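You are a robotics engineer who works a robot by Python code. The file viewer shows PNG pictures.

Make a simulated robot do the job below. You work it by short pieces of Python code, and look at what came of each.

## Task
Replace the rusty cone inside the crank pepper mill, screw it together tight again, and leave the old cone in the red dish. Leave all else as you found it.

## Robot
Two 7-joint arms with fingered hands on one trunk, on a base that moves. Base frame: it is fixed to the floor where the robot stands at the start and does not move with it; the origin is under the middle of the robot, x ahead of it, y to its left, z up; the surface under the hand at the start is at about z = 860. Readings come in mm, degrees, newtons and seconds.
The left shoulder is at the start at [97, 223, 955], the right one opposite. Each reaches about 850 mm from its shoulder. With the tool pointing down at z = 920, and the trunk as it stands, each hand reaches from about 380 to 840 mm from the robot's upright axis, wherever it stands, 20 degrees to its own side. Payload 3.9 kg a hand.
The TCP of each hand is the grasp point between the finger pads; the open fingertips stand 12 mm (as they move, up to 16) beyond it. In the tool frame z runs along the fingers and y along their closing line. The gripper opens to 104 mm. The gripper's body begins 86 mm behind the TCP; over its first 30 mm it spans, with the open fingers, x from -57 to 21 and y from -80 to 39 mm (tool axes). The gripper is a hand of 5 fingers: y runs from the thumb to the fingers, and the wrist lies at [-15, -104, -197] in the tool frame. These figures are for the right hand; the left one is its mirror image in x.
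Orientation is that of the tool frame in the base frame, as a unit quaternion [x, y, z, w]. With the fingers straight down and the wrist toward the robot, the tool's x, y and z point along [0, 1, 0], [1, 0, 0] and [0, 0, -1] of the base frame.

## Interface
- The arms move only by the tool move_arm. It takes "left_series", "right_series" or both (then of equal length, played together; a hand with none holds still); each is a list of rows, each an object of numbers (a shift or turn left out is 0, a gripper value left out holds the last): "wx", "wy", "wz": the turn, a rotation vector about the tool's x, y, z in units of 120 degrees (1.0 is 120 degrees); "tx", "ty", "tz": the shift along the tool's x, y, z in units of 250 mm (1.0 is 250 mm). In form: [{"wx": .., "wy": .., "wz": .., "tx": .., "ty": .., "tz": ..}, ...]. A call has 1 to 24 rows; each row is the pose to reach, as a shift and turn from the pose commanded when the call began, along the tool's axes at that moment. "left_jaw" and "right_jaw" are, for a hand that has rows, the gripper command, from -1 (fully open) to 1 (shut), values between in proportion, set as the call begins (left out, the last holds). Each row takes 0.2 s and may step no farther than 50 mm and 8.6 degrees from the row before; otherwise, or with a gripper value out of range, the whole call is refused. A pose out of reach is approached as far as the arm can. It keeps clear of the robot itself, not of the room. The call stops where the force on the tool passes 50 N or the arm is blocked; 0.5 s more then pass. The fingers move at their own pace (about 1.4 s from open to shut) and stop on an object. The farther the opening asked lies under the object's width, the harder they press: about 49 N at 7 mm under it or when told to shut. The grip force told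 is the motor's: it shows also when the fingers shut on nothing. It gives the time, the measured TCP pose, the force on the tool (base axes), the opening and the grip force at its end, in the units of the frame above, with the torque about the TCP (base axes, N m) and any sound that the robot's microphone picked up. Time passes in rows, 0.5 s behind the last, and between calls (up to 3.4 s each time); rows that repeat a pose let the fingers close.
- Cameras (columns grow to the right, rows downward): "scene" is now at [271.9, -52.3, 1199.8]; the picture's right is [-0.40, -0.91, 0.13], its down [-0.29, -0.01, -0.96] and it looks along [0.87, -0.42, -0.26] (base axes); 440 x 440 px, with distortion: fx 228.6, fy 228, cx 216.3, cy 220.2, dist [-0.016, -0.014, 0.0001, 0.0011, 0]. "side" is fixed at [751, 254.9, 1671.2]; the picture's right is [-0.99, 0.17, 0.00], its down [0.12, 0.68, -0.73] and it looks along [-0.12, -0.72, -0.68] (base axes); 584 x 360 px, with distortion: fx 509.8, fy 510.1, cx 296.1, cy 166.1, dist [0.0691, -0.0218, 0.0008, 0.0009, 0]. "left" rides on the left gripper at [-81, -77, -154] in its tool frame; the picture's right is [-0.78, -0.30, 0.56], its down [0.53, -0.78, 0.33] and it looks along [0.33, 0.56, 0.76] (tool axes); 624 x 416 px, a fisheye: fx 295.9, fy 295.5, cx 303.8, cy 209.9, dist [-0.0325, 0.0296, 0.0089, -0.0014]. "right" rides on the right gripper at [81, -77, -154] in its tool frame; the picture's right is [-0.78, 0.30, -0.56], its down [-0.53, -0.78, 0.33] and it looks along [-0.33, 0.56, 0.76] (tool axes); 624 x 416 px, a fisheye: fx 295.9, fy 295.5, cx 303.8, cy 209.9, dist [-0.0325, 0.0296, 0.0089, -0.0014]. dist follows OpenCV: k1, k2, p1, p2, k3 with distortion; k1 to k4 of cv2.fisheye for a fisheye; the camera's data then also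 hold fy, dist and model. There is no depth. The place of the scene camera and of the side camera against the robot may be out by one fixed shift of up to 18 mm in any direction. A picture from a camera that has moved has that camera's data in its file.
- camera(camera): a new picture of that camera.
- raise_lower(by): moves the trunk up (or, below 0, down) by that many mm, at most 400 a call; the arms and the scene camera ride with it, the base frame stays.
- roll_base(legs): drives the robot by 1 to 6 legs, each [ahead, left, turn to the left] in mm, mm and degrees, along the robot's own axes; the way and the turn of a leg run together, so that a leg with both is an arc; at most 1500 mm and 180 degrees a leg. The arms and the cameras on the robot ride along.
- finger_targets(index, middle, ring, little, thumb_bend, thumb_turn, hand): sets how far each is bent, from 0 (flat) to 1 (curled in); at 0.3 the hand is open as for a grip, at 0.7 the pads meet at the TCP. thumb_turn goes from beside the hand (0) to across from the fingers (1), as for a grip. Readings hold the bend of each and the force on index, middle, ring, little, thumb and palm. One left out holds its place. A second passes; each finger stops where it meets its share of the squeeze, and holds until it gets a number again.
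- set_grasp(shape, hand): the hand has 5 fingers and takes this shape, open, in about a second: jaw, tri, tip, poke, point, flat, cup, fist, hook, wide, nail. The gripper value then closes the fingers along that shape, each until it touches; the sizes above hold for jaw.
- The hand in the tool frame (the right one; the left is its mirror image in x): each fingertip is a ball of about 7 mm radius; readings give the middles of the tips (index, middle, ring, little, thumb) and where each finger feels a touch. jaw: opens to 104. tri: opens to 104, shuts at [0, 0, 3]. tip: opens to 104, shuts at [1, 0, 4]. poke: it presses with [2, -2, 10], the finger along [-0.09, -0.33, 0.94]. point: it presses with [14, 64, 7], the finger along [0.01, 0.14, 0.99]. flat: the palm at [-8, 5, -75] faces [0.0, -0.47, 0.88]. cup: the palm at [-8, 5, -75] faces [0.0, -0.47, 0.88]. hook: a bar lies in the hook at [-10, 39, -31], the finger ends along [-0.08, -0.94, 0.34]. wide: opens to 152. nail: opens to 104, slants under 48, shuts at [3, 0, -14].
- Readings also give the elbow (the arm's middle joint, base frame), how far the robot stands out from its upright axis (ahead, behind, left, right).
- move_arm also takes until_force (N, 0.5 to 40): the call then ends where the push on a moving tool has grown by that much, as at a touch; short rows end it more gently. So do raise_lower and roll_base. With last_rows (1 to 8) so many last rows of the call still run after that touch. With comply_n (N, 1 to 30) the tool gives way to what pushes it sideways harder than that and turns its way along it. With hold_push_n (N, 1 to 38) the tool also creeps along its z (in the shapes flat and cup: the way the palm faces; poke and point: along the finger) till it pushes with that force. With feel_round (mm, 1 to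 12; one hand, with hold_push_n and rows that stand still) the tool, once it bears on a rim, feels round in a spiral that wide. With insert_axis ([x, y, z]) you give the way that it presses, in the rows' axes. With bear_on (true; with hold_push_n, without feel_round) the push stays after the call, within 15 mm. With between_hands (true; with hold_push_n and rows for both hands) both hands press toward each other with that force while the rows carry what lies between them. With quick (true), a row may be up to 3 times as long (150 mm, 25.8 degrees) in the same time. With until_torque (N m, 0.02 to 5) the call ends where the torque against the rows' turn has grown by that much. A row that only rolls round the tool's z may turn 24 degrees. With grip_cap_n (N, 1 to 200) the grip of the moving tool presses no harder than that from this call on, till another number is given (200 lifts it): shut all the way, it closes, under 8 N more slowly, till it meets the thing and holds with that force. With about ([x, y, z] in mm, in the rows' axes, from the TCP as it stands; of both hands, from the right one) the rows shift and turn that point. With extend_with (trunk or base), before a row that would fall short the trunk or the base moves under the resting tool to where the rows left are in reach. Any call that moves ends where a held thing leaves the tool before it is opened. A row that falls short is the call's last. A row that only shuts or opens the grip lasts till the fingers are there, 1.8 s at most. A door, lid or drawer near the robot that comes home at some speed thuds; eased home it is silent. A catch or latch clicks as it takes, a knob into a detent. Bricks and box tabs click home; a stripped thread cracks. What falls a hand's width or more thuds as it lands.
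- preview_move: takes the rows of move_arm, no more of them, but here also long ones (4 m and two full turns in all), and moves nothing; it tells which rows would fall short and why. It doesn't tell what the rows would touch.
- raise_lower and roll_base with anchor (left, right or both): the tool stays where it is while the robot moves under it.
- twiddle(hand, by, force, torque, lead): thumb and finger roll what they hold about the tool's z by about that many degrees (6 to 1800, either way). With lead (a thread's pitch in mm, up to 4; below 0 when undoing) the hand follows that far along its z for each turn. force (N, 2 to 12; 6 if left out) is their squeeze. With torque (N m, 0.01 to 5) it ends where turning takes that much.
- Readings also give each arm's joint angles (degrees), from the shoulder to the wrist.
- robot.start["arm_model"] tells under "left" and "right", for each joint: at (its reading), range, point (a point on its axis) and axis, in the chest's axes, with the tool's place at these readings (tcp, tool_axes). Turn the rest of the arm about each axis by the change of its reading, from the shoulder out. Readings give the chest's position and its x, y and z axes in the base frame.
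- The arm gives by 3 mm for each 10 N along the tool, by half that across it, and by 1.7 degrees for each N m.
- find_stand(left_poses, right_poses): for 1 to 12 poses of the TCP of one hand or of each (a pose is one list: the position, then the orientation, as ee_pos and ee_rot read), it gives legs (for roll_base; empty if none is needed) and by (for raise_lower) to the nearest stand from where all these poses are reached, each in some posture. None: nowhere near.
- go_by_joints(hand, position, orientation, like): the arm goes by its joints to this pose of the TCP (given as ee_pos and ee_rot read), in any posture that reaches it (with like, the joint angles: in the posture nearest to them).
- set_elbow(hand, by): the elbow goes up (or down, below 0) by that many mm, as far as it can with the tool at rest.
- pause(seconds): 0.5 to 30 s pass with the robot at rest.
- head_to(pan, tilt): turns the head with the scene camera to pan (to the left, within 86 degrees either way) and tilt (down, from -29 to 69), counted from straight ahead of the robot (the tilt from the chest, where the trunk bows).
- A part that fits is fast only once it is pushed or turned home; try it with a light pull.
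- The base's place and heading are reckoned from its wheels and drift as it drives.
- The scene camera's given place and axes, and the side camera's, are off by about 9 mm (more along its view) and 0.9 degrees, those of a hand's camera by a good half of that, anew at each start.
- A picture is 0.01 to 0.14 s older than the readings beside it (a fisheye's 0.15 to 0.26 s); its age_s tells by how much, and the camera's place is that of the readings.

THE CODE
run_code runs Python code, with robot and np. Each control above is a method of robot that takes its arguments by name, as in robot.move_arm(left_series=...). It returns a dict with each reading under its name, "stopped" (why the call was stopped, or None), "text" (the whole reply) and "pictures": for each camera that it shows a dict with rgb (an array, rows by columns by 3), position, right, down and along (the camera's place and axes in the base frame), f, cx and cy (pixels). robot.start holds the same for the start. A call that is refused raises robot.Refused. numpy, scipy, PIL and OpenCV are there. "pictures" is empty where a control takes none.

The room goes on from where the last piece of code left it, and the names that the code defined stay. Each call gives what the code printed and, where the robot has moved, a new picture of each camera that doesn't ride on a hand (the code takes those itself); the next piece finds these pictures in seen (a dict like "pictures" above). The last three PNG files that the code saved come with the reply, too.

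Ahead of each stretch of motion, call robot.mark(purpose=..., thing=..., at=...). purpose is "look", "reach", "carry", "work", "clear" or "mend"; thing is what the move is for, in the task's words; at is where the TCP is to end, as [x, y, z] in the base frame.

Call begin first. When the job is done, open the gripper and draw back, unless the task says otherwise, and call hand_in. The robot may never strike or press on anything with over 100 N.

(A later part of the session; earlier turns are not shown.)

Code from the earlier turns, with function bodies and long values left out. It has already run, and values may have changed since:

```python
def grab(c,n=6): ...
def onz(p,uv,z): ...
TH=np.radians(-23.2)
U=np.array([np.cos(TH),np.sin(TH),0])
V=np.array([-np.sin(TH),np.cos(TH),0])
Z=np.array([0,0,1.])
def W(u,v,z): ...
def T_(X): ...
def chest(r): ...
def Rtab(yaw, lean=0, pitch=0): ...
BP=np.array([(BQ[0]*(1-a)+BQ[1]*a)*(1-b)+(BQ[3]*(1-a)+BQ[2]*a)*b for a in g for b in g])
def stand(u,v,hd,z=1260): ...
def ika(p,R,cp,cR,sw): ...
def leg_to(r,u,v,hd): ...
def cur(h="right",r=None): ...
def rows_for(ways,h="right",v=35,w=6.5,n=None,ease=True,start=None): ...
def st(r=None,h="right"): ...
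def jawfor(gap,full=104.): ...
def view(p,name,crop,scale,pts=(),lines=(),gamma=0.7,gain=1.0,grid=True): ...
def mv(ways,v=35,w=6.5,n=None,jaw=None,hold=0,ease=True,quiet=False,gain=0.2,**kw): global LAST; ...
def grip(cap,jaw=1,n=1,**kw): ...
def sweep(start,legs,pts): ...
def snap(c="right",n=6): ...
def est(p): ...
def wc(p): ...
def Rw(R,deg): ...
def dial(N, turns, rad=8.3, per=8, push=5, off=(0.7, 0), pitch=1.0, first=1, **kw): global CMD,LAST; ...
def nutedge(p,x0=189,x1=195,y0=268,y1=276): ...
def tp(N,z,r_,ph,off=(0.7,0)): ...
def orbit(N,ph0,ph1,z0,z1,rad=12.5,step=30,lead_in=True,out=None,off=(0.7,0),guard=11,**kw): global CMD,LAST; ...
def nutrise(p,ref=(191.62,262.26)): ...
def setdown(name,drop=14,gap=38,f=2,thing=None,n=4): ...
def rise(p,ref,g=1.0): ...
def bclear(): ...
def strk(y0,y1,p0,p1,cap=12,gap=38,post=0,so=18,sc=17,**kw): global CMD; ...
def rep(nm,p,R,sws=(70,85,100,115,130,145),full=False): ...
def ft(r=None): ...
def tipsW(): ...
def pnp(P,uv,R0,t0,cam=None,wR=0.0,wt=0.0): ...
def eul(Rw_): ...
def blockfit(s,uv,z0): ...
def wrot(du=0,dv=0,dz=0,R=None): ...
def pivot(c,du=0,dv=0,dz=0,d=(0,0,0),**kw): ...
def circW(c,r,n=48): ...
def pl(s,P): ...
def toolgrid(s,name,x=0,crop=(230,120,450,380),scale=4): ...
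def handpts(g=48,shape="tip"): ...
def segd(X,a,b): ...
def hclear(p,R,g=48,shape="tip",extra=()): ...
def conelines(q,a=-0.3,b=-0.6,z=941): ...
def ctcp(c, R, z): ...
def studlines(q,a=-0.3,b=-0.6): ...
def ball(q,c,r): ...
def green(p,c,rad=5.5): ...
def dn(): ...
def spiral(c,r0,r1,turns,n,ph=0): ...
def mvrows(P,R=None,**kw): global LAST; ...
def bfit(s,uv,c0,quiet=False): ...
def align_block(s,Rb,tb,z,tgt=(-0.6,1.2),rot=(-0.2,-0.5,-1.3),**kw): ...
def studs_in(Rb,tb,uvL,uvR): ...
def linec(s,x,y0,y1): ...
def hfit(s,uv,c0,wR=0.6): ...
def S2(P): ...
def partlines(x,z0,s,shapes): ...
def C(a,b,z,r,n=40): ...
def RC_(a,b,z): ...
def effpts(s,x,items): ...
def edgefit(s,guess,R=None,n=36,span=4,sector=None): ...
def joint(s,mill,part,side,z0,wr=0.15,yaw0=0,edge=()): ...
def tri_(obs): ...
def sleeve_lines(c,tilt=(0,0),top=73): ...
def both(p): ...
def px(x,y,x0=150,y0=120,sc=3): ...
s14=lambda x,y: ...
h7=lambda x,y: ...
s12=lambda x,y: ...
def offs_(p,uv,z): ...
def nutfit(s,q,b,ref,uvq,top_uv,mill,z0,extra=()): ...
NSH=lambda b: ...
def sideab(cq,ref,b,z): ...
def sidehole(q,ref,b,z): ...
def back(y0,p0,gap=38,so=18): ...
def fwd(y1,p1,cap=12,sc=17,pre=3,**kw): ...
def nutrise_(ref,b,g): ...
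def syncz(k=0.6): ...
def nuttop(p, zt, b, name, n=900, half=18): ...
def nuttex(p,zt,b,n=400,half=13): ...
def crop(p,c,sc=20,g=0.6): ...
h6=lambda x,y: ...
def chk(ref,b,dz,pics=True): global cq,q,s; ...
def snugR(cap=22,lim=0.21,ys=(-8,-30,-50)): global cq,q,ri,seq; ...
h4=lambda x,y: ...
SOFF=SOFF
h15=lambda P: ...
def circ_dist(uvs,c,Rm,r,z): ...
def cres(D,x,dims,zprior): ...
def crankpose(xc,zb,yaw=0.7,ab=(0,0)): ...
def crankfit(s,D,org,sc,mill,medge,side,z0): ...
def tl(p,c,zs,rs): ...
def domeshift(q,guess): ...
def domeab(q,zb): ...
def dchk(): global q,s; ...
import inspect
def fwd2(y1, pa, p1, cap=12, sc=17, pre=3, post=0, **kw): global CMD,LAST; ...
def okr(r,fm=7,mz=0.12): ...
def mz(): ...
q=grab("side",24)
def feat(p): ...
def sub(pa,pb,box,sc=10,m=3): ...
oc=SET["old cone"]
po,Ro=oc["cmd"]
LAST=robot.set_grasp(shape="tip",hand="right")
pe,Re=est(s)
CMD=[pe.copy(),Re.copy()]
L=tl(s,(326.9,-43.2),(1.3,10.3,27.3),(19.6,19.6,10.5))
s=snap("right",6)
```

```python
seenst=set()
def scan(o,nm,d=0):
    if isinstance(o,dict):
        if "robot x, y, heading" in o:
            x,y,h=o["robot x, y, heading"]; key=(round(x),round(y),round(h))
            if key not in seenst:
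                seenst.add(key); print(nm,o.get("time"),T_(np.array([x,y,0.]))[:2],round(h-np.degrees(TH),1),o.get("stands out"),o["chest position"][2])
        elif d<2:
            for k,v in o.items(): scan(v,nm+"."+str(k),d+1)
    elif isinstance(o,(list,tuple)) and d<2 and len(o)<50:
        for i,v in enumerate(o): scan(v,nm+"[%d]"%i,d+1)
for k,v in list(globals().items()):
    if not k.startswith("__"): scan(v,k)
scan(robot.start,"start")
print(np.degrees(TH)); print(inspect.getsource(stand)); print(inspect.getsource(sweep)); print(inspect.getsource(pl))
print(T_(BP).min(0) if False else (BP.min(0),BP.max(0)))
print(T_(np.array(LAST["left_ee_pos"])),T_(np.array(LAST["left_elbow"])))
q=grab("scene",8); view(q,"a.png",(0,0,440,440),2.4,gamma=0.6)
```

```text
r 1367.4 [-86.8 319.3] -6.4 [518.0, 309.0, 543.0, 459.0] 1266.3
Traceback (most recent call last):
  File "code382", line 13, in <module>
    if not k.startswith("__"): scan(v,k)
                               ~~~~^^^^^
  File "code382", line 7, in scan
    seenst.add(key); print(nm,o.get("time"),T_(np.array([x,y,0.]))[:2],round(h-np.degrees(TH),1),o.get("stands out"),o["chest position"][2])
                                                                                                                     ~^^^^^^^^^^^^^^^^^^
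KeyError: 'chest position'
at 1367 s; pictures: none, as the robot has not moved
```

```python
seenst=set()
def scan(o,nm,d=0):
    if isinstance(o,dict):
        if "robot x, y, heading" in o:
            x,y,h=o["robot x, y, heading"]; key=(round(x),round(y),round(h))
            if key not in seenst:
                seenst.add(key); print(nm,o.get("time"),T_(np.array([x,y,0.]))[:2],round(h-np.degrees(TH),1),o.get("stands out"),o.get("chest position"))
        elif d<2:
            for k,v in o.items(): scan(v,nm+"."+str(k),d+1)
    elif isinstance(o,(list,tuple)) and d<2 and len(o)<50:
        for i,v in enumerate(o): scan(v,nm+"[%d]"%i,d+1)
for k,v in list(globals().items()):
    if not k.startswith("__"): scan(v,k)
scan(robot.start,"start")
print(np.degrees(TH))
print(BP.min(0),BP.max(0))
print(T_(np.array(LAST["left_ee_pos"])),T_(np.array(LAST["left_elbow"])))
q=grab("scene",8); view(q,"a.png",(0,0,440,440),2.4,gamma=0.6)
```

```text
r 1367.4 [-86.8 319.3] -6.4 [518.0, 309.0, 543.0, 459.0] [501.7, 470.8, 1266.3]
fake None [-275.  120.] 25.0 None None
start 0.0 [-391.3 -306.1] 23.1 [642.0, 447.0, 409.0, 604.0] [59.9, -2.2, 966.5]
-23.2
[  40. -635.  876.] [ 239. -208. 1135.]
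[ 370.6  451.4 1101.7] [ 178.7  771.5 1294.5]
at 1367 s; pictures: a.png
```

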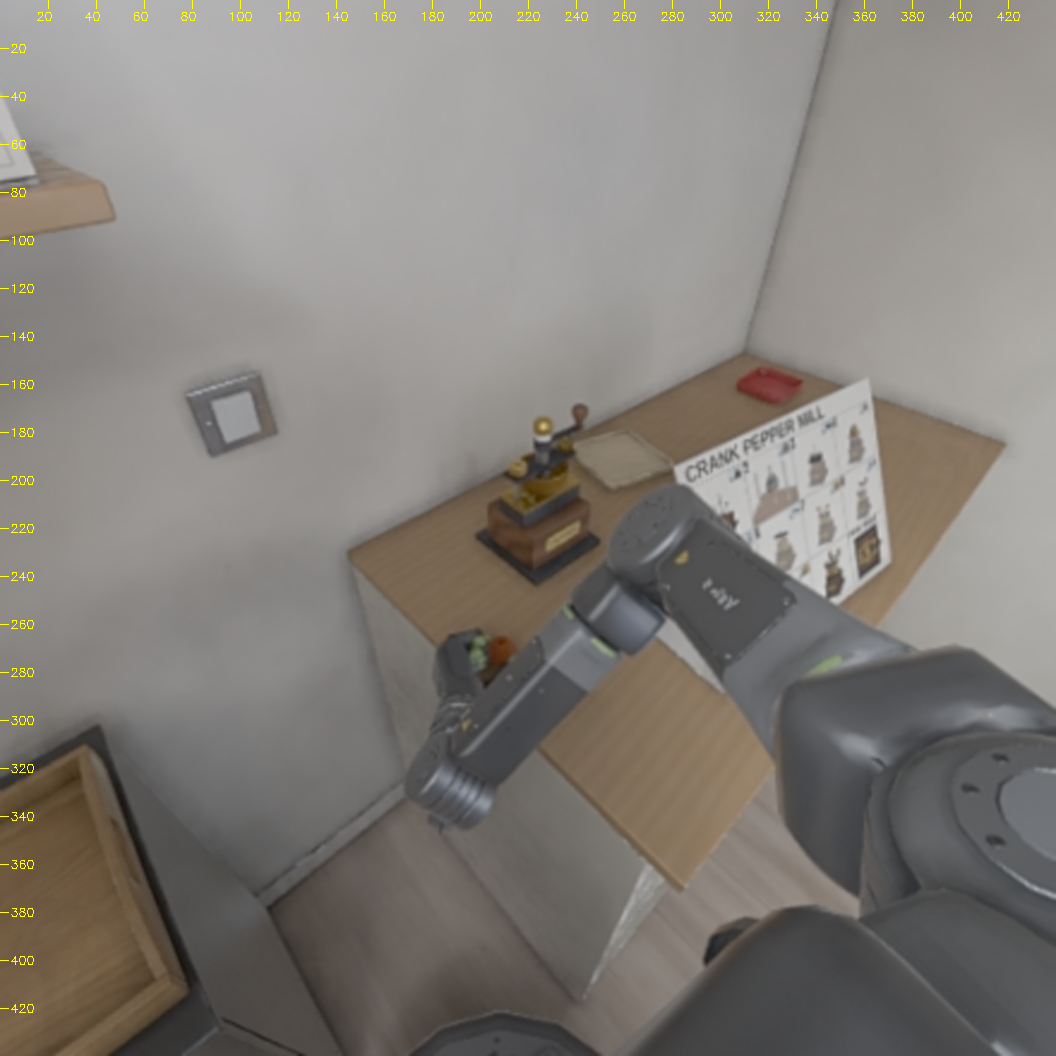

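```python
def torob(X):
    d=T_(X)[:2]-np.array([-86.8,319.3]); a=np.radians(-6.4); return np.round([d[0]*np.cos(a)+d[1]*np.sin(a),-d[0]*np.sin(a)+d[1]*np.cos(a)])
for uv in [(210,421),(172,440),(248,440),(294,398),(310,383)]:
    print(uv,[(z,torob(onz(q,uv,z)).tolist()) for z in (100,250,400)])
print("counter foot",T_(onz(q,(243,416),0)),"top corner",T_(onz(q,(285,371),860)))
sd=grab("side",12)
view(sd,"a.png",(268,30,338,85),14,gamma=0.8)
view(q,"b.png",(295,140,345,180),16,gamma=0.8)
```

```text
(210, 421) [(100, [251.0, -155.0]), (250, [232.0, -145.0]), (400, [213.0, -135.0])]
(172, 440) [(100, [292.0, 20.0]), (250, [269.0, 11.0]), (400, [245.0, 1.0])]
(248, 440) [(100, [97.0, -252.0]), (250, [95.0, -231.0]), (400, [93.0, -211.0])]
(294, 398) [(100, [82.0, -537.0]), (250, [82.0, -485.0]), (400, [82.0, -433.0])]
(310, 383) [(100, [76.0, -652.0]), (250, [77.0, -588.0]), (400, [77.0, -523.0])]
counter foot [61.3 -5.8  0. ] top corner [  7.3   7.7 860. ]
at 1367 s; pictures: a.png, b.png
```

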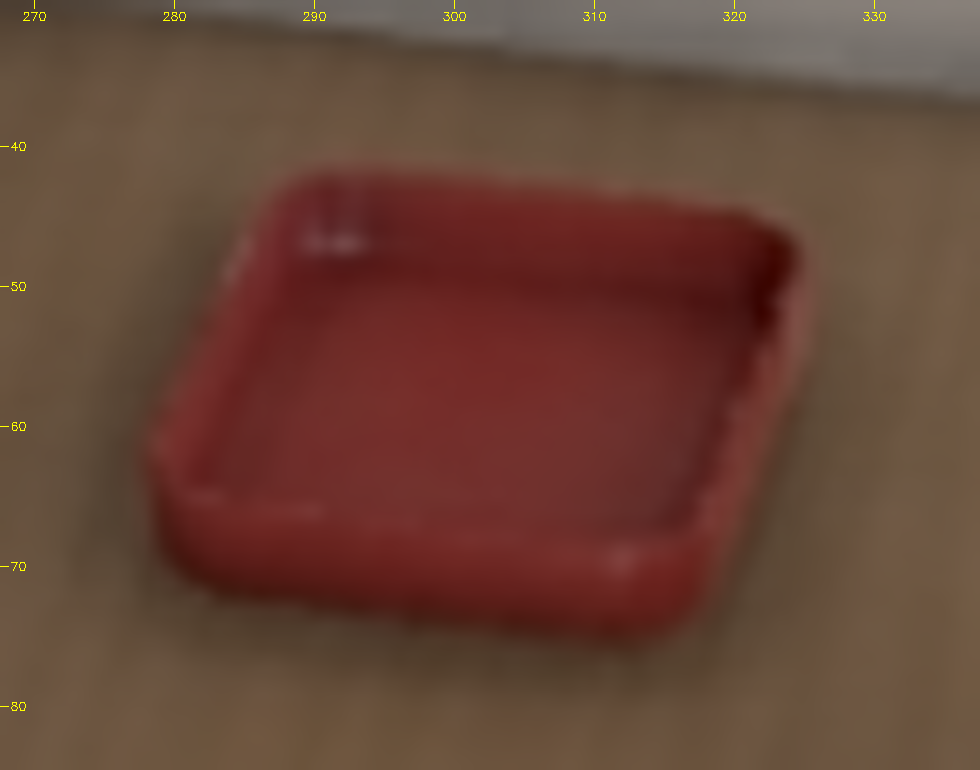

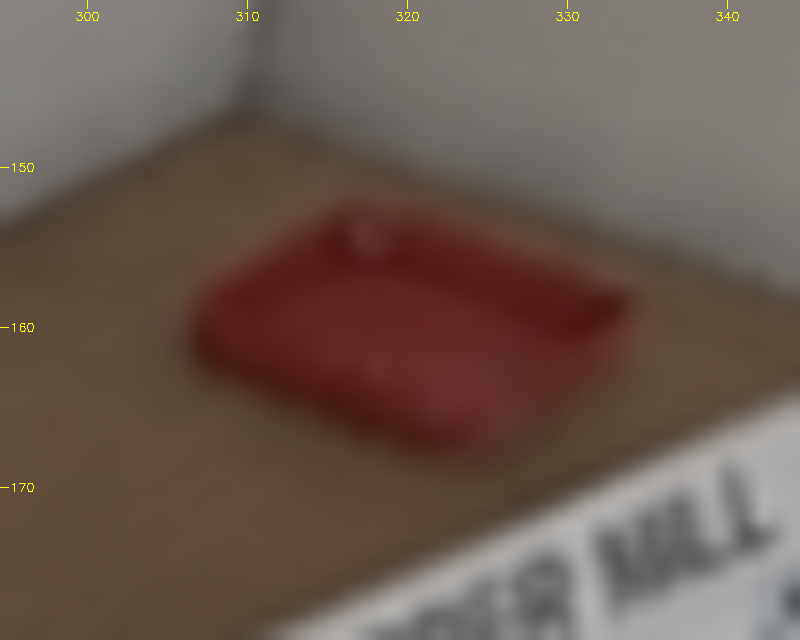

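```python
for uv in [(287,41.5),(325.5,45),(318,70),(277.5,64.5)]: print(T_(onz(sd,np.array(uv)-SOFF,882)))
print("bottom front",T_(onz(sd,np.array((300,73.8))-SOFF,860)),"rim front",[ (z,T_(onz(sd,np.array((300,67))-SOFF,z))[1]) for z in (876,880,884)])
cp,cR=chest(LAST)
for z in (1000,1130,1260):
    for yaw in (8,-5,-16,-30):
        rep("z%d y%d"%(z,yaw),W(335,-45,z),Rtab(yaw,-72),(30,45,60,75,90,105,120))
print("dish")
for stn in [(-285,-620,35),(-285,-680,35)]:
    cp,cR=stand(*stn,z=1266)
    for yaw in (10,25,40):
        rep("%s y%d"%(stn[1],yaw),W(485,-1045,875),Rtab(yaw,-40),(30,45,60,75,90,105,120))
```

```text
[  551.  -1144.8   882. ]
[  432.2 -1151.6   882. ]
[  426.2 -1010.3   882. ]
[  545.6 -1011.5   882. ]
bottom front [  479.1 -1012.8   860. ] rim front [(876, np.float64(-1023.1233037655977)), (880, np.float64(-1016.8616698789887)), (884, np.float64(-1010.60003599238))]
z1000 y8       364  | 286/-11(j3) | 241/  0(j3) | 195/  8(j6) | 165/  6(j6) | 159/  6(j6) | 162/  9(j6) | 176/ 15(j6) 
z1000 y-5      402  | 307/ -8(j3) | 259/  2(j3) | 207/  3(j6) | 167/ -1(j6) | 153/ -3(j6) | 154/ -1(j6) | 167/  2(j6) 
z1000 y-16     437  | 317/ -7(j3) | 269/  4(j3) | 216/  0(j6) | 176/ -5(j6) | 159/ -8(j6) | 158/ -8(j6) | 171/ -5(j6) 
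z1000 y-30     484  | 321/ -5(j3) | 275/  6(j3) | 227/ -1(j6) | 191/ -9(j6) | 174/-13(j6) | 173/-15(j6) | 185/-13(j6) 
z1130 y8       316  | 311/ -8(j3) | 309/  1(j3) | 266/  9(j6) | 219/  4(j6) | 181/  0(j6) | 163/  0(j6) | 157/  3(j6) 
z1130 y-5      359  | 329/ -5(j3) | 319/  5(j3) | 270/  2(j6) | 215/ -5(j6) | 171/ -9(j6) | 154/-10(j6) | 155/ -7(j6) 
z1130 y-16     398  | 342/ -3(j3) | 324/  7(j3) | 273/ -2(j6) | 216/-10(j6) | 173/-16(j6) | 157/-17(j6) | 162/-14(j6) 
z1130 y-30     448  | 354/ -2(j3) | 325/  2(j6) | 274/ -7(j6) | 222/-16(j6) | 182/-22(j6) | 168/-24(j6) | 176/-21(j6) 
z1260 y8       317  | 358/ -6(j3) | 358/  5(j3) | 346/ 14(j6) | 293/  5(j6) | 230/ -1(j6) | 178/ -5(j6) | 155/ -7(j6) 
z1260 y-5      360  | 374/ -1(j3) | 374/  9(j3) | 343/  3(j6) | 283/ -5(j6) | 221/-12(j6) | 175/-15(j6) | 161/-15(j6) 
z1260 y-16     399  | 385/  0(j3) | 385/  7(j6) | 340/ -3(j6) | 279/-12(j6) | 222/-19(j6) | 181/-22(j6) | 172/-20(j6) 
z1260 y-30     449  | 396/  0(j3) | 385/  0(j6) | 335/-10(j6) | 278/-19(j6) | 228/-25(j6) | 194/-28(j6) | 188/-25(j6) 
dish
-620 y10       582  | 316/ -3(j3) | 327/ 19(j3) | 335/ 49(j3) | 339/ 50(j4) | 340/ 50(j4) | 338/ 50(j4) | 331/ 50(j4) 
-620 y25       574  | 340/ -6(j3) | 352/ 20(j3) | 360/ 54(j4) | 363/ 54(j4) | 363/ 54(j4) | 358/ 54(j4) | 348/ 54(j4) 
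-620 y40       579  | 351/ -3(j3) | 362/ 27(j3) | 368/ 51(j4) | 371/ 51(j4) | 370/ 51(j4) | 365/ 51(j4) | 357/ 51(j4) 
-680 y10       569  | 337/ -7(j3) | 348/ 13(j3) | 354/ 41(j3) | 358/ 56(j4) | 359/ 56(j4) | 358/ 56(j4) | 354/ 56(j4) 
-680 y25       557  | 365/-10(j3) | 376/ 12(j3) | 382/ 46(j3) | 385/ 61(j4) | 386/ 61(j4) | 384/ 61(j4) | 380/ 61(j4) 
-680 y40       559  | 389/-11(j3) | 401/ 14(j3) | 407/ 56(j3) | 410/ 60(j4) | 410/ 60(j4) | 406/ 60(j4) | 399/ 60(j4)
at 1367 s; pictures: none, as the robot has not moved
```

```python
robot.mark(purpose="carry",thing="old cone",at=W(487,-1065,872).tolist())
p0,R0=CMD
rows=[dict(tx=0.)]*4+rows_for([(p0+Z*42,None)],"right",8,6.5,None,True,start=(p0,R0))
LAST=r=robot.move_arm(right_series=rows,right_jaw=1.,grip_cap_n=12); CMD=[p0+Z*42,R0]; st()
s=snap("right",6); pe,Re=est(s); print(T_(pe),LAST["right_fingertips"][0],LAST["right_fingertips"][4])
dz=pe[2]-867.2; c=T_(pe)[:2]-np.array([326.5,-39.5])+np.array([326.9,-43.2])
view(s,"a.png",(240,190,370,330),7,lines=tl(s,c,(1.3+dz,10.3+dz,27.3+dz),(19.6,19.6,10.5)),gamma=0.6)
```

```text
t 1370.0 stop: None | tcp [327.3 -41.2 907.5] F [ 0.2 -0.1 -0.8] M [0.04, -0.02, -0.01] gap 34.2 grip 12.0 ff [10.5, 0.0, 0.0, 0.0, 10.6, 0.0]
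   q [71.8, 34.7, -123.8, 105.7, 0.6, -106.9, 56.1] sw 71 board 157 elbow [ 136.9 -105.5 1171.8] chestz 1266.3
   >> right_touch: [[1.6, 20.4, 3.4], -, -, -, [-0.7, -19.3, 3.2]]
   >> right joints allow a turn about the tool's z of: [130.0, -180.0]
[327.5 -40.1 907.3] [0.7, 23.6, 4.6] [0.1, -24.1, 3.1]
at 1370 s; pictures: scene, side, a.png
```

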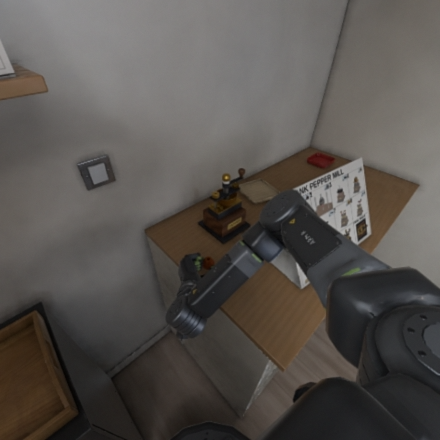

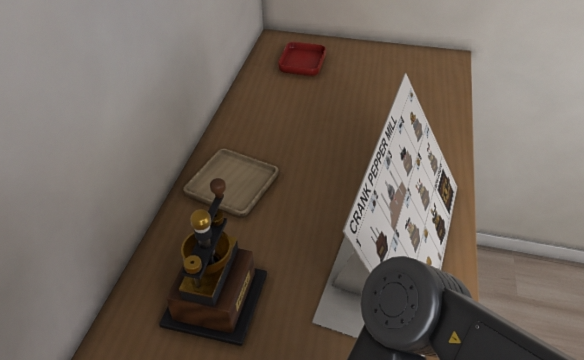

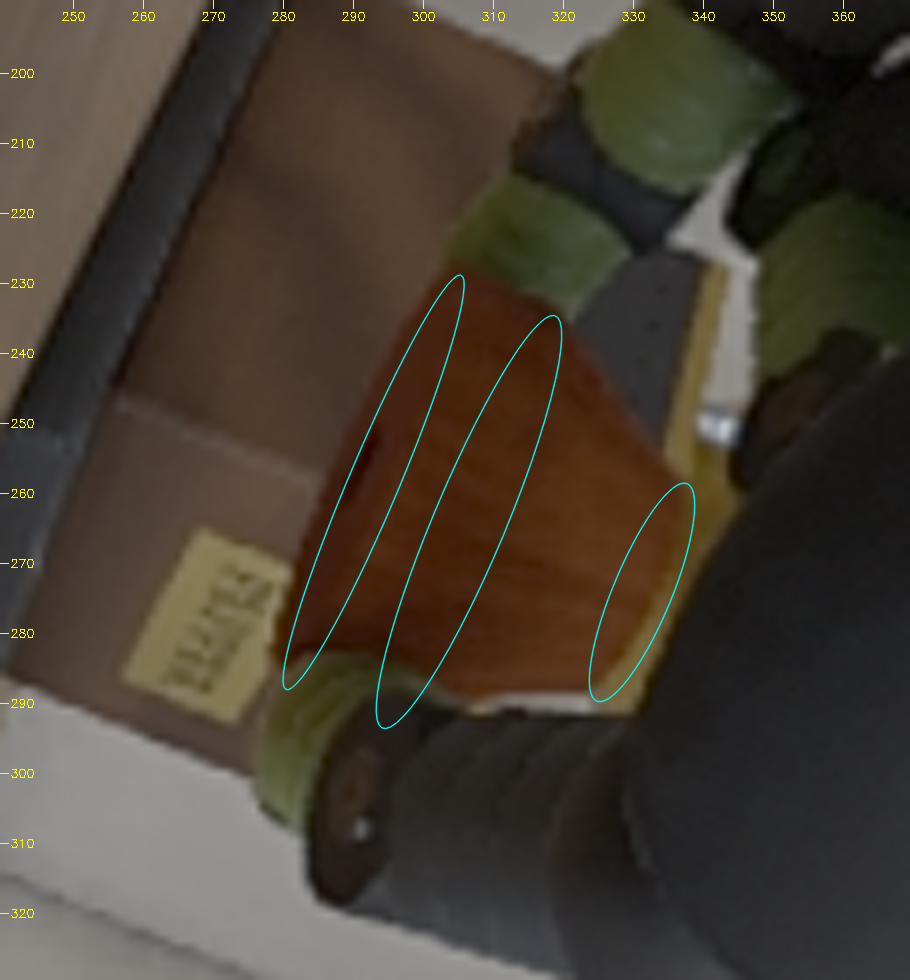

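```python
sH=s
CMD[0]=CMD[0]+0.6*(pe-CMD[0])
cp,cR=chest(LAST); Rc_=Rtab(12,-62); pc=W(360,-55,1250); rep("carry",pc,Rc_,(45,60,75,90,105))
ways=[(W(335,-44,1000),Rtab(10,-68)),(pc,Rc_)]
rows=rows_for(ways,"right",30,6.5,None,True,start=tuple(CMD)); t=robot.preview_move(right_series=rows)["text"]; print(len(rows),t)
if "every row is in reach" in t:
    r=mv(ways,v=30,hold=1)
    s=snap("right",6); view(s,"a.png",(240,190,370,330),7,gamma=0.6)
```

```text
carry          338  | 342/  0(j3) | 342/ 14(j3) | 304/ 20(j6) | 249/ 11(j6) | 194/  5(j6) 
13 every row is in reach
right fingertips at the last pose, as now bent (base frame): [[813.0, -74.0, 1249.0], [798.0, -19.0, 1286.0], [795.0, -20.0, 1304.0], [793.0, -21.0, 1316.0], [766.0, -64.0, 1250.0]]
t 1373.0 stop: None | tcp [ 359.5  -58.  1250.7] F [-0.2  0.6 -1.1] M [0.03, -0.04, 0.0] gap 33.9 grip 12.5 ff [11.1, 0.0, 0.0, 0.0, 10.9, 0.0]
   q [113.9, 52.8, -100.1, 123.1, 39.3, -99.9, 22.0] sw 83 board 279 elbow [  67.1 -176.8 1354.7] chestz 1267.7
   >> right_touch: [[0.7, 19.1, 2.5], -, -, -, [-0.9, -18.8, 3.4]]
   >> right joints allow a turn about the tool's z of: [60.0, -160.0]
at 1373 s; pictures: scene, side, a.png
```

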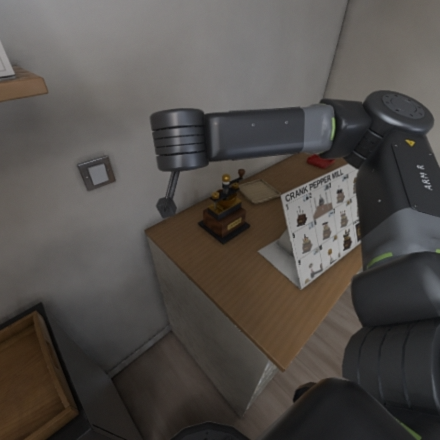

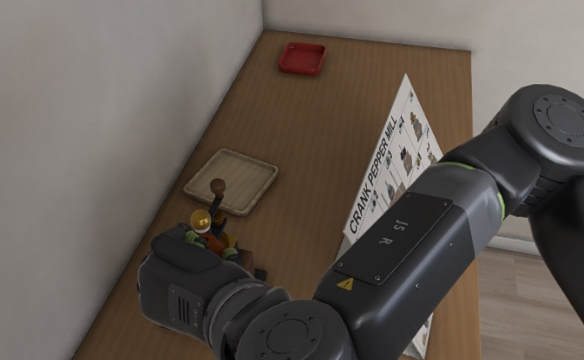

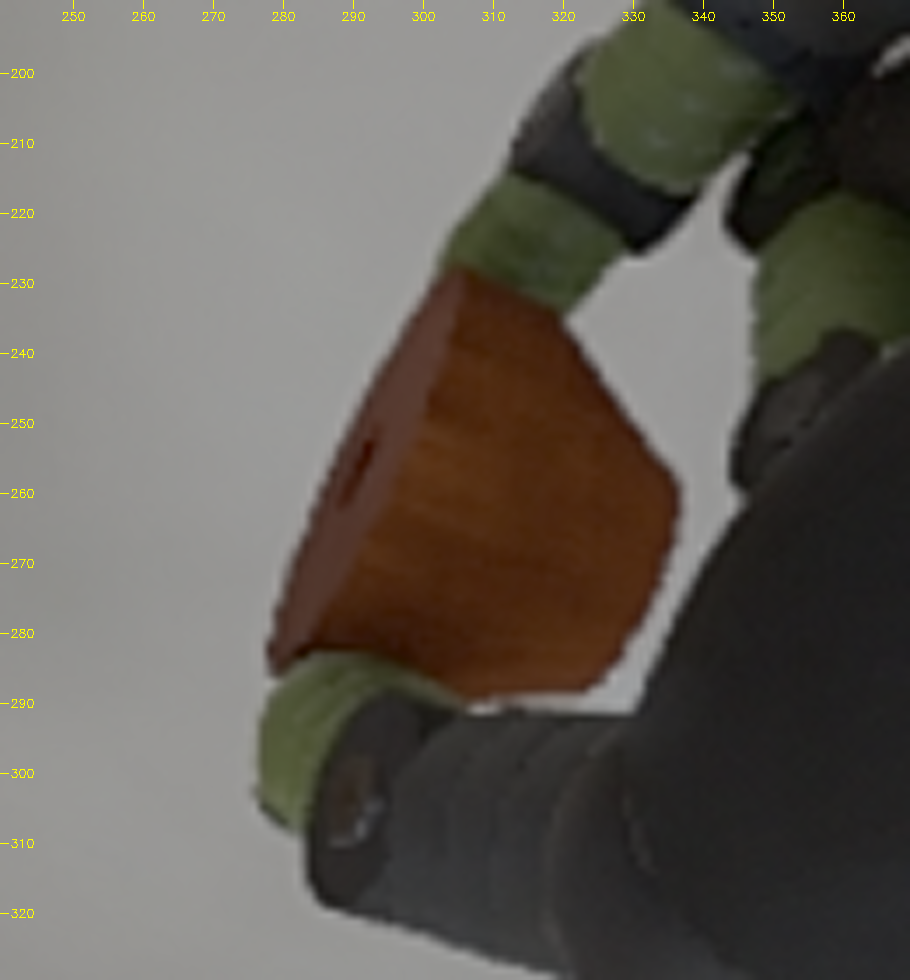

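```python
l1=leg_to(LAST,-295,200,22)
fk1={"robot x, y, heading":[*W(-295,200,0)[:2],np.degrees(TH)+22]}
l2=leg_to(fk1,-285,-680,35); print(l1,l2)
p_,R_=cur(); camp=p_+R_@np.array([81,-77,-154.])
pts=dict(tcp=torob(p_),cam=torob(camp),elR=torob(np.array(LAST["right_elbow"])),L=torob(np.array(LAST["left_ee_pos"])),elL=torob(np.array(LAST["left_elbow"])))
print(camp[2]); sweep((-86.8,319.3,-6.4),[l1,l2],pts)
```

```text
[-224.7468648761521, -90.89160330717533, 28.400000000000002] [-411.9947039333213, -779.8022577117516, 13.0]
1251.5836728243169
[-133.  304.   -1.] counter 346 {'tcp': [349.0, -27.0], 'cam': [224.0, 116.0], 'elR': [69.0, -175.0], 'L': [309.0, 480.0], 'elL': [87.0, 774.0]}
[-177.  284.    5.] counter 357 {'tcp': [335.0, 2.0], 'cam': [196.0, 133.0], 'elR': [71.0, -172.0], 'L': [246.0, 503.0], 'elL': [-5.0, 774.0]}
[-219.  260.   11.] counter 369 {'tcp': [319.0, 30.0], 'cam': [168.0, 146.0], 'elR': [73.0, -169.0], 'L': [180.0, 520.0], 'elL': [-96.0, 764.0]}
[-259.  232.   16.] counter 383 {'tcp': [299.0, 57.0], 'cam': [137.0, 157.0], 'elR': [75.0, -166.0], 'L': [113.0, 530.0], 'elL': [-186.0, 746.0]}
[-295.  200.   22.] counter 398 {'tcp': [277.0, 81.0], 'cam': [106.0, 165.0], 'elR': [76.0, -163.0], 'L': [45.0, 534.0], 'elL': [-274.0, 719.0]}
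[-309.   24.   25.] counter 367 {'tcp': [268.0, -69.0], 'cam': [94.0, 7.0], 'elR': [78.0, -322.0], 'L': [15.0, 373.0], 'elL': [-311.0, 543.0]}
[-315. -152.   27.] counter 372 {'tcp': [266.0, -219.0], 'cam': [88.0, -151.0], 'elR': [88.0, -480.0], 'L': [-7.0, 211.0], 'elL': [-341.0, 366.0]}
[-313. -328.   30.] counter 370 {'tcp': [270.0, -369.0], 'cam': [90.0, -309.0], 'elR': [104.0, -638.0], 'L': [-22.0, 48.0], 'elL': [-362.0, 188.0]}
[-303. -505.   32.] counter 360 {'tcp': [282.0, -519.0], 'cam': [98.0, -467.0], 'elR': [128.0, -795.0], 'L': [-29.0, -115.0], 'elL': [-376.0, 9.0]}
[-285. -680.   35.] counter 342 {'tcp': [300.0, -667.0], 'cam': [114.0, -624.0], 'elR': [158.0, -951.0], 'L': [-29.0, -279.0], 'elL': [-381.0, -170.0]}
at 1373 s; pictures: none, as the robot has not moved
```

```python
LAST=r=robot.roll_base(legs=[l1,l2]); print(r["stopped"]); x,y,h=r["robot x, y, heading"]; print(T_(np.array([x,y,0.])),h-np.degrees(TH))
s=snap("right",6); CMD=[est(s)[0].copy(),est(s)[1].copy()]; st()
view(s,"a.png",(0,0,624,416),2,gamma=0.7)
q=grab("scene",8); view(q,"b.png",(0,0,440,440),2.4,gamma=0.7)
```

```text
None
[-260.3 -679.7    0. ] 36.6
t 1379.3 stop: None | tcp [ 322.9 -647.2 1251.1] F [ 0.5  0.  -1.5] M [-0.02, -0.02, 0.01] gap 32.4 grip 12.3 ff [10.2, 0.1, 0.0, 0.0, 10.2, 0.0]
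   q [113.8, 53.0, -100.1, 123.2, 39.1, -99.3, 21.7] sw 83 board 203 elbow [ 187.5 -936.6 1352.6] chestz 1269.9
   >> right_touch: [[0.9, 19.1, 2.8], -, -, -, [0.4, -19.4, 4.6]]
at 1379 s; pictures: scene, side, a.png, b.png
```

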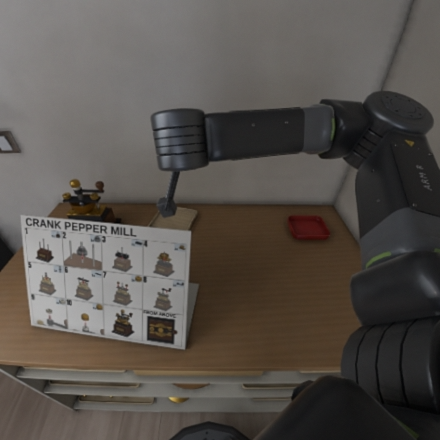

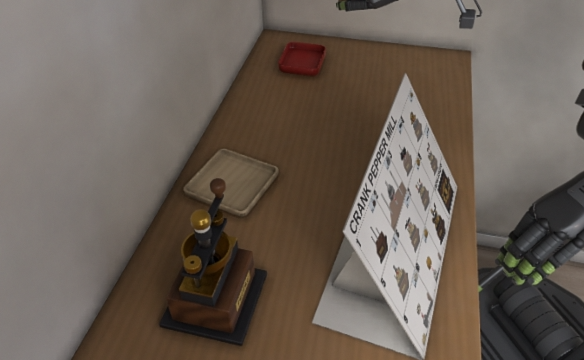

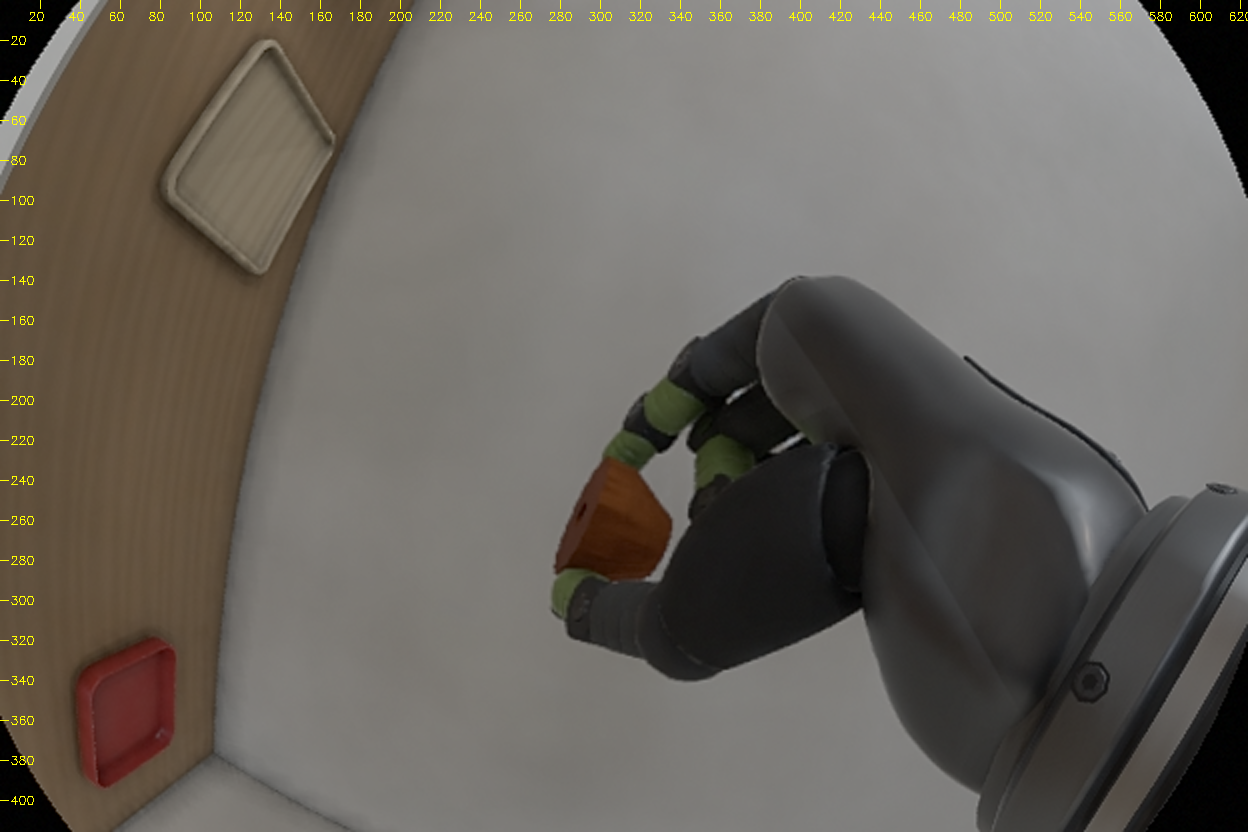

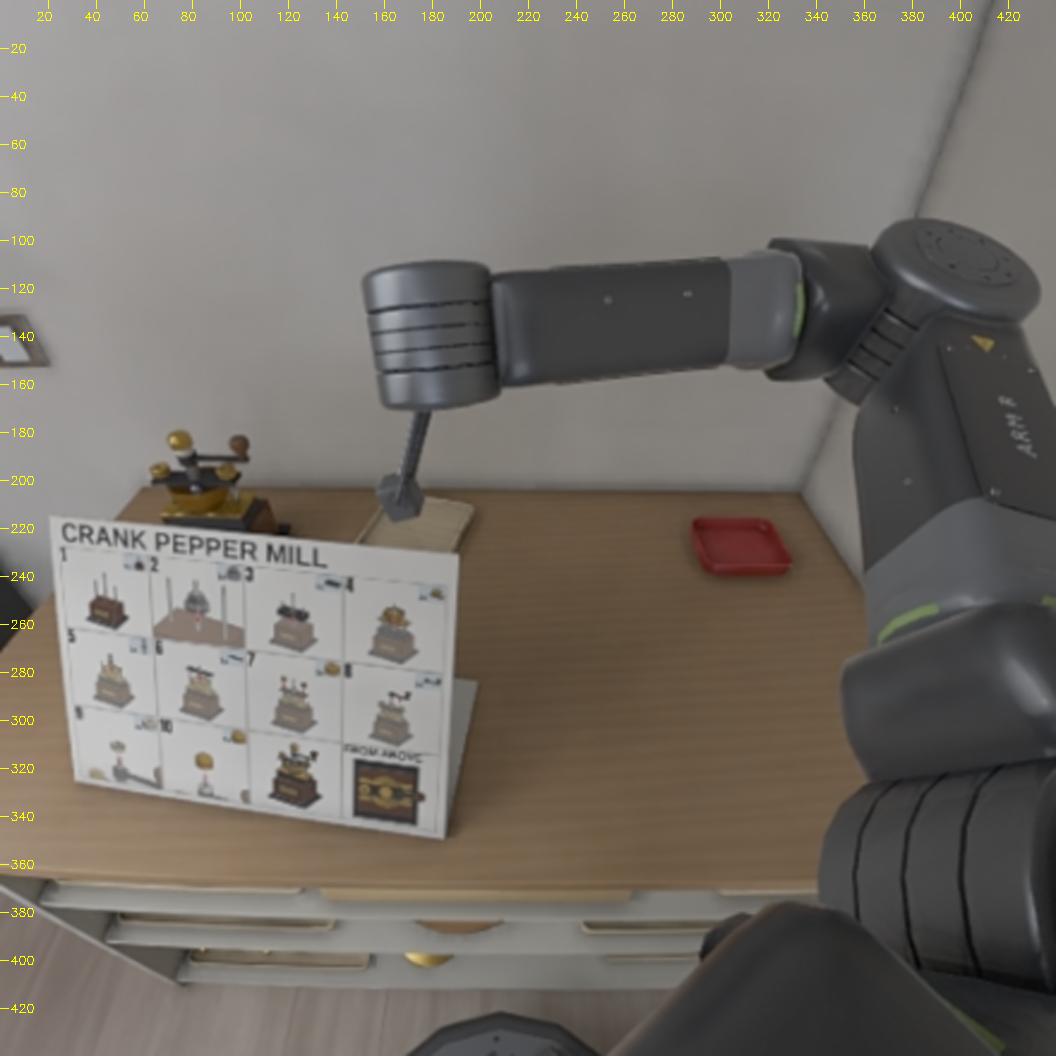

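```python
view(s,"a.png",(25,310,105,400),11,gamma=0.7); view(q,"b.png",(280,205,340,250),16,gamma=0.7)
```

```text
at 1379 s; pictures: a.png, b.png
```

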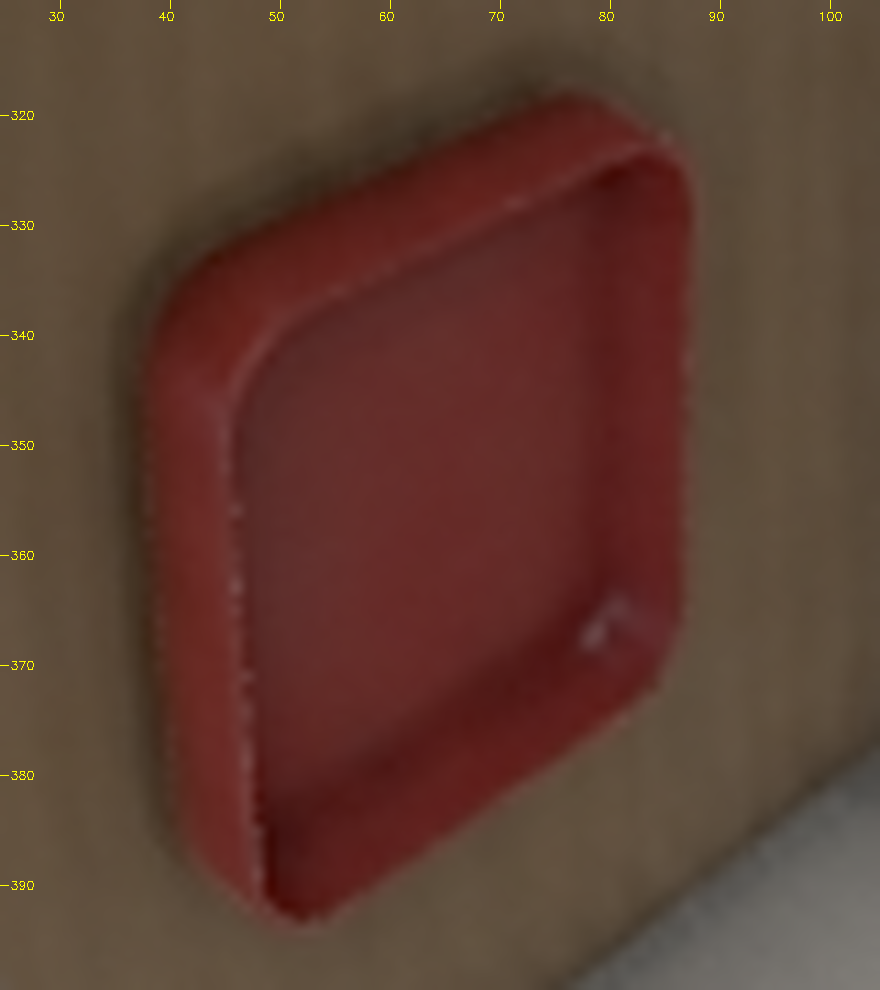

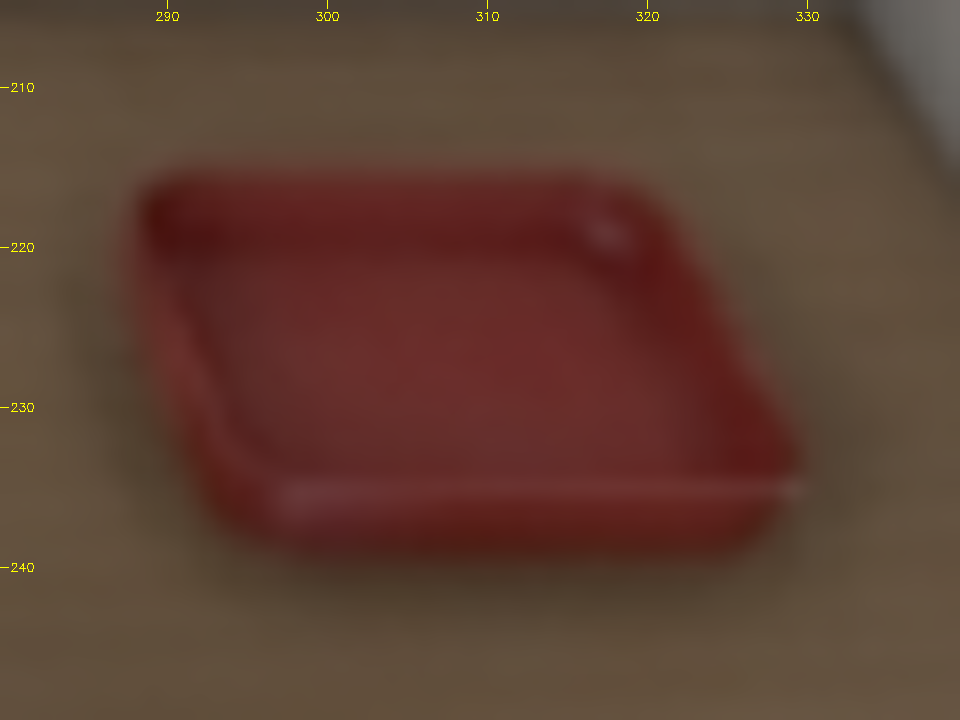

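```python
w_=wc(s)
H=np.array([T_(onz(w_,uv,882)) for uv in [(45.3,340.5),(87.8,319.5),(86.5,371),(48.3,396.5)]]); print(H.round(0),H.mean(0))
S=np.array([T_(onz(q,uv,882)) for uv in [(295.5,235),(286.5,215.5),(319.5,215.5),(330.5,235)]]); print(S.round(0),S.mean(0))
print("bottom edges",T_(onz(w_,(38.6,360),860)),[ (z,T_(onz(w_,(46.1,360),z))[0].round(1)) for z in (878,882,886)])
print("wall",T_(onz(w_,(112,320),860)),"corner",T_(onz(w_,(107,377),860)))
```

```text
[[  452.  -972.   882.]
 [  568.  -968.   882.]
 [  571. -1109.   882.]
 [  453. -1110.   882.]] [  510.9 -1039.8   882. ]
[[  461.  -969.   882.]
 [  576.  -961.   882.]
 [  579. -1098.   882.]
 [  463. -1101.   882.]] [  519.6 -1032.2   882. ]
bottom edges [  452.3 -1030.9   860. ] [(878, np.float64(456.2)), (882, np.float64(452.9)), (886, np.float64(449.6))]
wall [  685.8 -1024.2   860. ] corner [  682.5 -1210.8   860. ]
at 1379 s; pictures: none, as the robot has not moved
```

```python
DC=[(453,-970),(570,-967),(572,-1108),(454,-1109)]
rim=[("rim%d"%i,W(*DC[i],880),W(*DC[(i+1)%4],880),2) for i in range(4)]
def dclear(p,R,g):
    Hh=handpts(g,"tip"); X=p+Hh[:,:3]@R.T; rr=Hh[:,3]
    o={nm:int((segd(X,a,b)-rr-r_).min()) for nm,a,b,r_ in rim}; o["cam"]=int((X[-3:,2]-rr[-3:]).min()-860); o["wall"]=int(685-(T_(X)[:,0]+rr).max()); return o
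cp,cR=chest(LAST)
for lean in (-40,-46,-52):
    for yaw in (10,25):
        R=Rtab(yaw,lean); p=ctcp(W(514,-1044,0),R,872); print(lean,yaw,dclear(p,R,52)); rep("",p,R,(45,60,75,90,105))
RD=Rtab(20,-46); pD=ctcp(W(514,-1044,0),RD,872)
ways=[(W(440,-900,1180),Rtab(35,-58)),(pD+W(0,0,120)-W(0,0,0)+(-10*U+15*V),Rtab(22,-48)),(pD+Z*45,RD)]
for p,R in ways: rep("way",p,R,(45,60,75,90,105)); print(hclear(p,R,36)["board"])
rows=rows_for(ways,"right",32,6.5,None,True,start=tuple(CMD)); print(len(rows),robot.preview_move(right_series=rows)["text"])
```

```text
-40 10 {'rim0': 33, 'rim1': 11, 'rim2': 49, 'rim3': 6, 'cam': 60, 'wall': 125}
               571  | 350/ 15(j3) | 357/ 44(j3) | 361/ 55(j4) | 362/ 55(j4) | 360/ 55(j4) 
-40 25 {'rim0': 27, 'rim1': 17, 'rim2': 41, 'rim3': 6, 'cam': 60, 'wall': 132}
               560  | 371/ 14(j3) | 378/ 51(j3) | 381/ 60(j4) | 381/ 60(j4) | 378/ 60(j4) 
-46 10 {'rim0': 26, 'rim1': 11, 'rim2': 49, 'rim3': 5, 'cam': 43, 'wall': 125}
               572  | 338/ 17(j3) | 346/ 44(j3) | 350/ 55(j4) | 351/ 55(j4) | 350/ 55(j4) 
-46 25 {'rim0': 23, 'rim1': 17, 'rim2': 41, 'rim3': 4, 'cam': 43, 'wall': 132}
               556  | 366/ 16(j3) | 374/ 52(j3) | 377/ 61(j4) | 378/ 61(j4) | 376/ 61(j4) 
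-52 10 {'rim0': 18, 'rim1': 11, 'rim2': 49, 'rim3': 4, 'cam': 25, 'wall': 125}
               574  | 327/ 19(j3) | 335/ 45(j3) | 340/ 54(j4) | 341/ 54(j4) | 340/ 54(j4) 
-52 25 {'rim0': 18, 'rim1': 17, 'rim2': 41, 'rim3': 3, 'cam': 25, 'wall': 132}
               555  | 357/ 19(j3) | 364/ 53(j3) | 368/ 62(j4) | 369/ 62(j4) | 367/ 62(j4) 
way            385  | 263/-23(j3) | 263/-30(j3) | 263/-25(j3) | 263/ 23(j3) | 263/ 31(j6) 
177
way            502  | 346/-27(j3) | 346/ -6(j3) | 346/ 62(j4) | 346/ 59(j6) | 346/ 56(j6) 
309
way            541  | 359/  0(j3) | 364/ 34(j3) | 366/ 67(j4) | 367/ 67(j4) | 365/ 65(j6) 
335
20 every row is in reach
right fingertips at the last pose, as now bent (base frame): [[567.0, -1035.0, 916.0], [544.0, -996.0, 966.0], [542.0, -1002.0, 983.0], [540.0, -1006.0, 994.0], [520.0, -1032.0, 917.0]]
at 1379 s; pictures: scene, side
```

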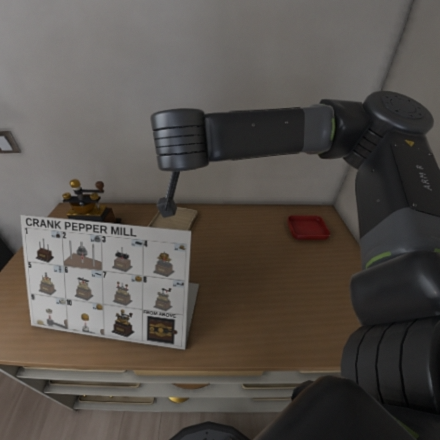

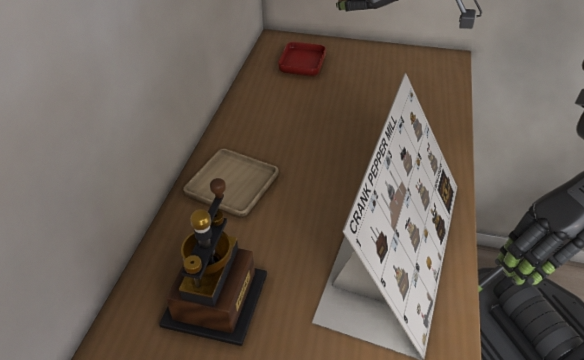

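```python
best=[]
for yaw in (20,30,40,50):
    for u in (514,518,522,526):
        for v in (-1036,-1044,-1052):
            R=Rtab(yaw,-46); p=ctcp(W(u,v,0),R,872); d=dclear(p,R,50); best.append((min(d["rim%d"%i] for i in range(4)),yaw,u,v))
print(sorted(best)[::-1][:10])
RD=Rtab(38,-46); pD=ctcp(W(520,-1042,0),RD,872); print(dclear(pD,RD,50))
ways=[(W(450,-880,1170),Rtab(44,-58)),(pD+Z*120-10*U+15*V,Rtab(39,-48)),(pD+Z*45,RD)]
for p,R in ways+[(pD,RD)]:
    print([ (sw,T_(ika(p,R,cp,cR,sw)[1][3]).round(0).tolist()) for sw in (60,83,100,120)]); rep("way",p,R,(60,83,100,120))
print(T_(np.array(LAST["right_elbow"])))
print("right wall by scene",T_(onz(q,(334,205),860)),T_(onz(q,(359,243),860)))
```

```text
[(14, 50, 526, -1044), (14, 50, 526, -1052), (13, 50, 522, -1044), (13, 50, 522, -1052), (13, 40, 522, -1036), (13, 40, 522, -1044), (13, 40, 522, -1052), (12, 50, 526, -1036), (12, 50, 522, -1036), (12, 50, 518, -1036)]
{'rim0': 18, 'rim1': 16, 'rim2': 37, 'rim3': 11, 'cam': 43, 'wall': 131}
[(60, [94.0, -1059.0, 1405.0]), (83, [99.0, -1091.0, 1311.0]), (100, [102.0, -1089.0, 1237.0]), (120, [105.0, -1060.0, 1156.0])]
way            385  | 264/-27(j3) | 264/-19(j3) | 264/ 31(j4) | 264/ 31(j4) 
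[(60, [104.0, -1089.0, 1293.0]), (83, [78.0, -1107.0, 1223.0]), (100, [64.0, -1101.0, 1168.0]), (120, [54.0, -1075.0, 1107.0])]
way            499  | 381/-30(j3) | 381/ 48(j1) | 381/ 53(j1) | 378/ 61(j4) 
[(60, [118.0, -1074.0, 1240.0]), (83, [89.0, -1087.0, 1182.0]), (100, [72.0, -1080.0, 1137.0]), (120, [59.0, -1056.0, 1088.0])]
way            539  | 391/ 45(j3) | 393/ 67(j4) | 391/ 64(j1) | 383/ 66(j1) 
[(60, [123.0, -1061.0, 1207.0]), (83, [94.0, -1071.0, 1157.0]), (100, [75.0, -1065.0, 1118.0]), (120, [60.0, -1042.0, 1074.0])]
way            557  | 383/ 61(j4) | 387/ 61(j4) | 385/ 61(j4) | 376/ 61(j4) 
[ 187.5 -936.6 1352.6]
right wall by scene [  684.1 -1205.2   860. ] [  443.7 -1208.2   860. ]
at 1379 s; pictures: none, as the robot has not moved
```

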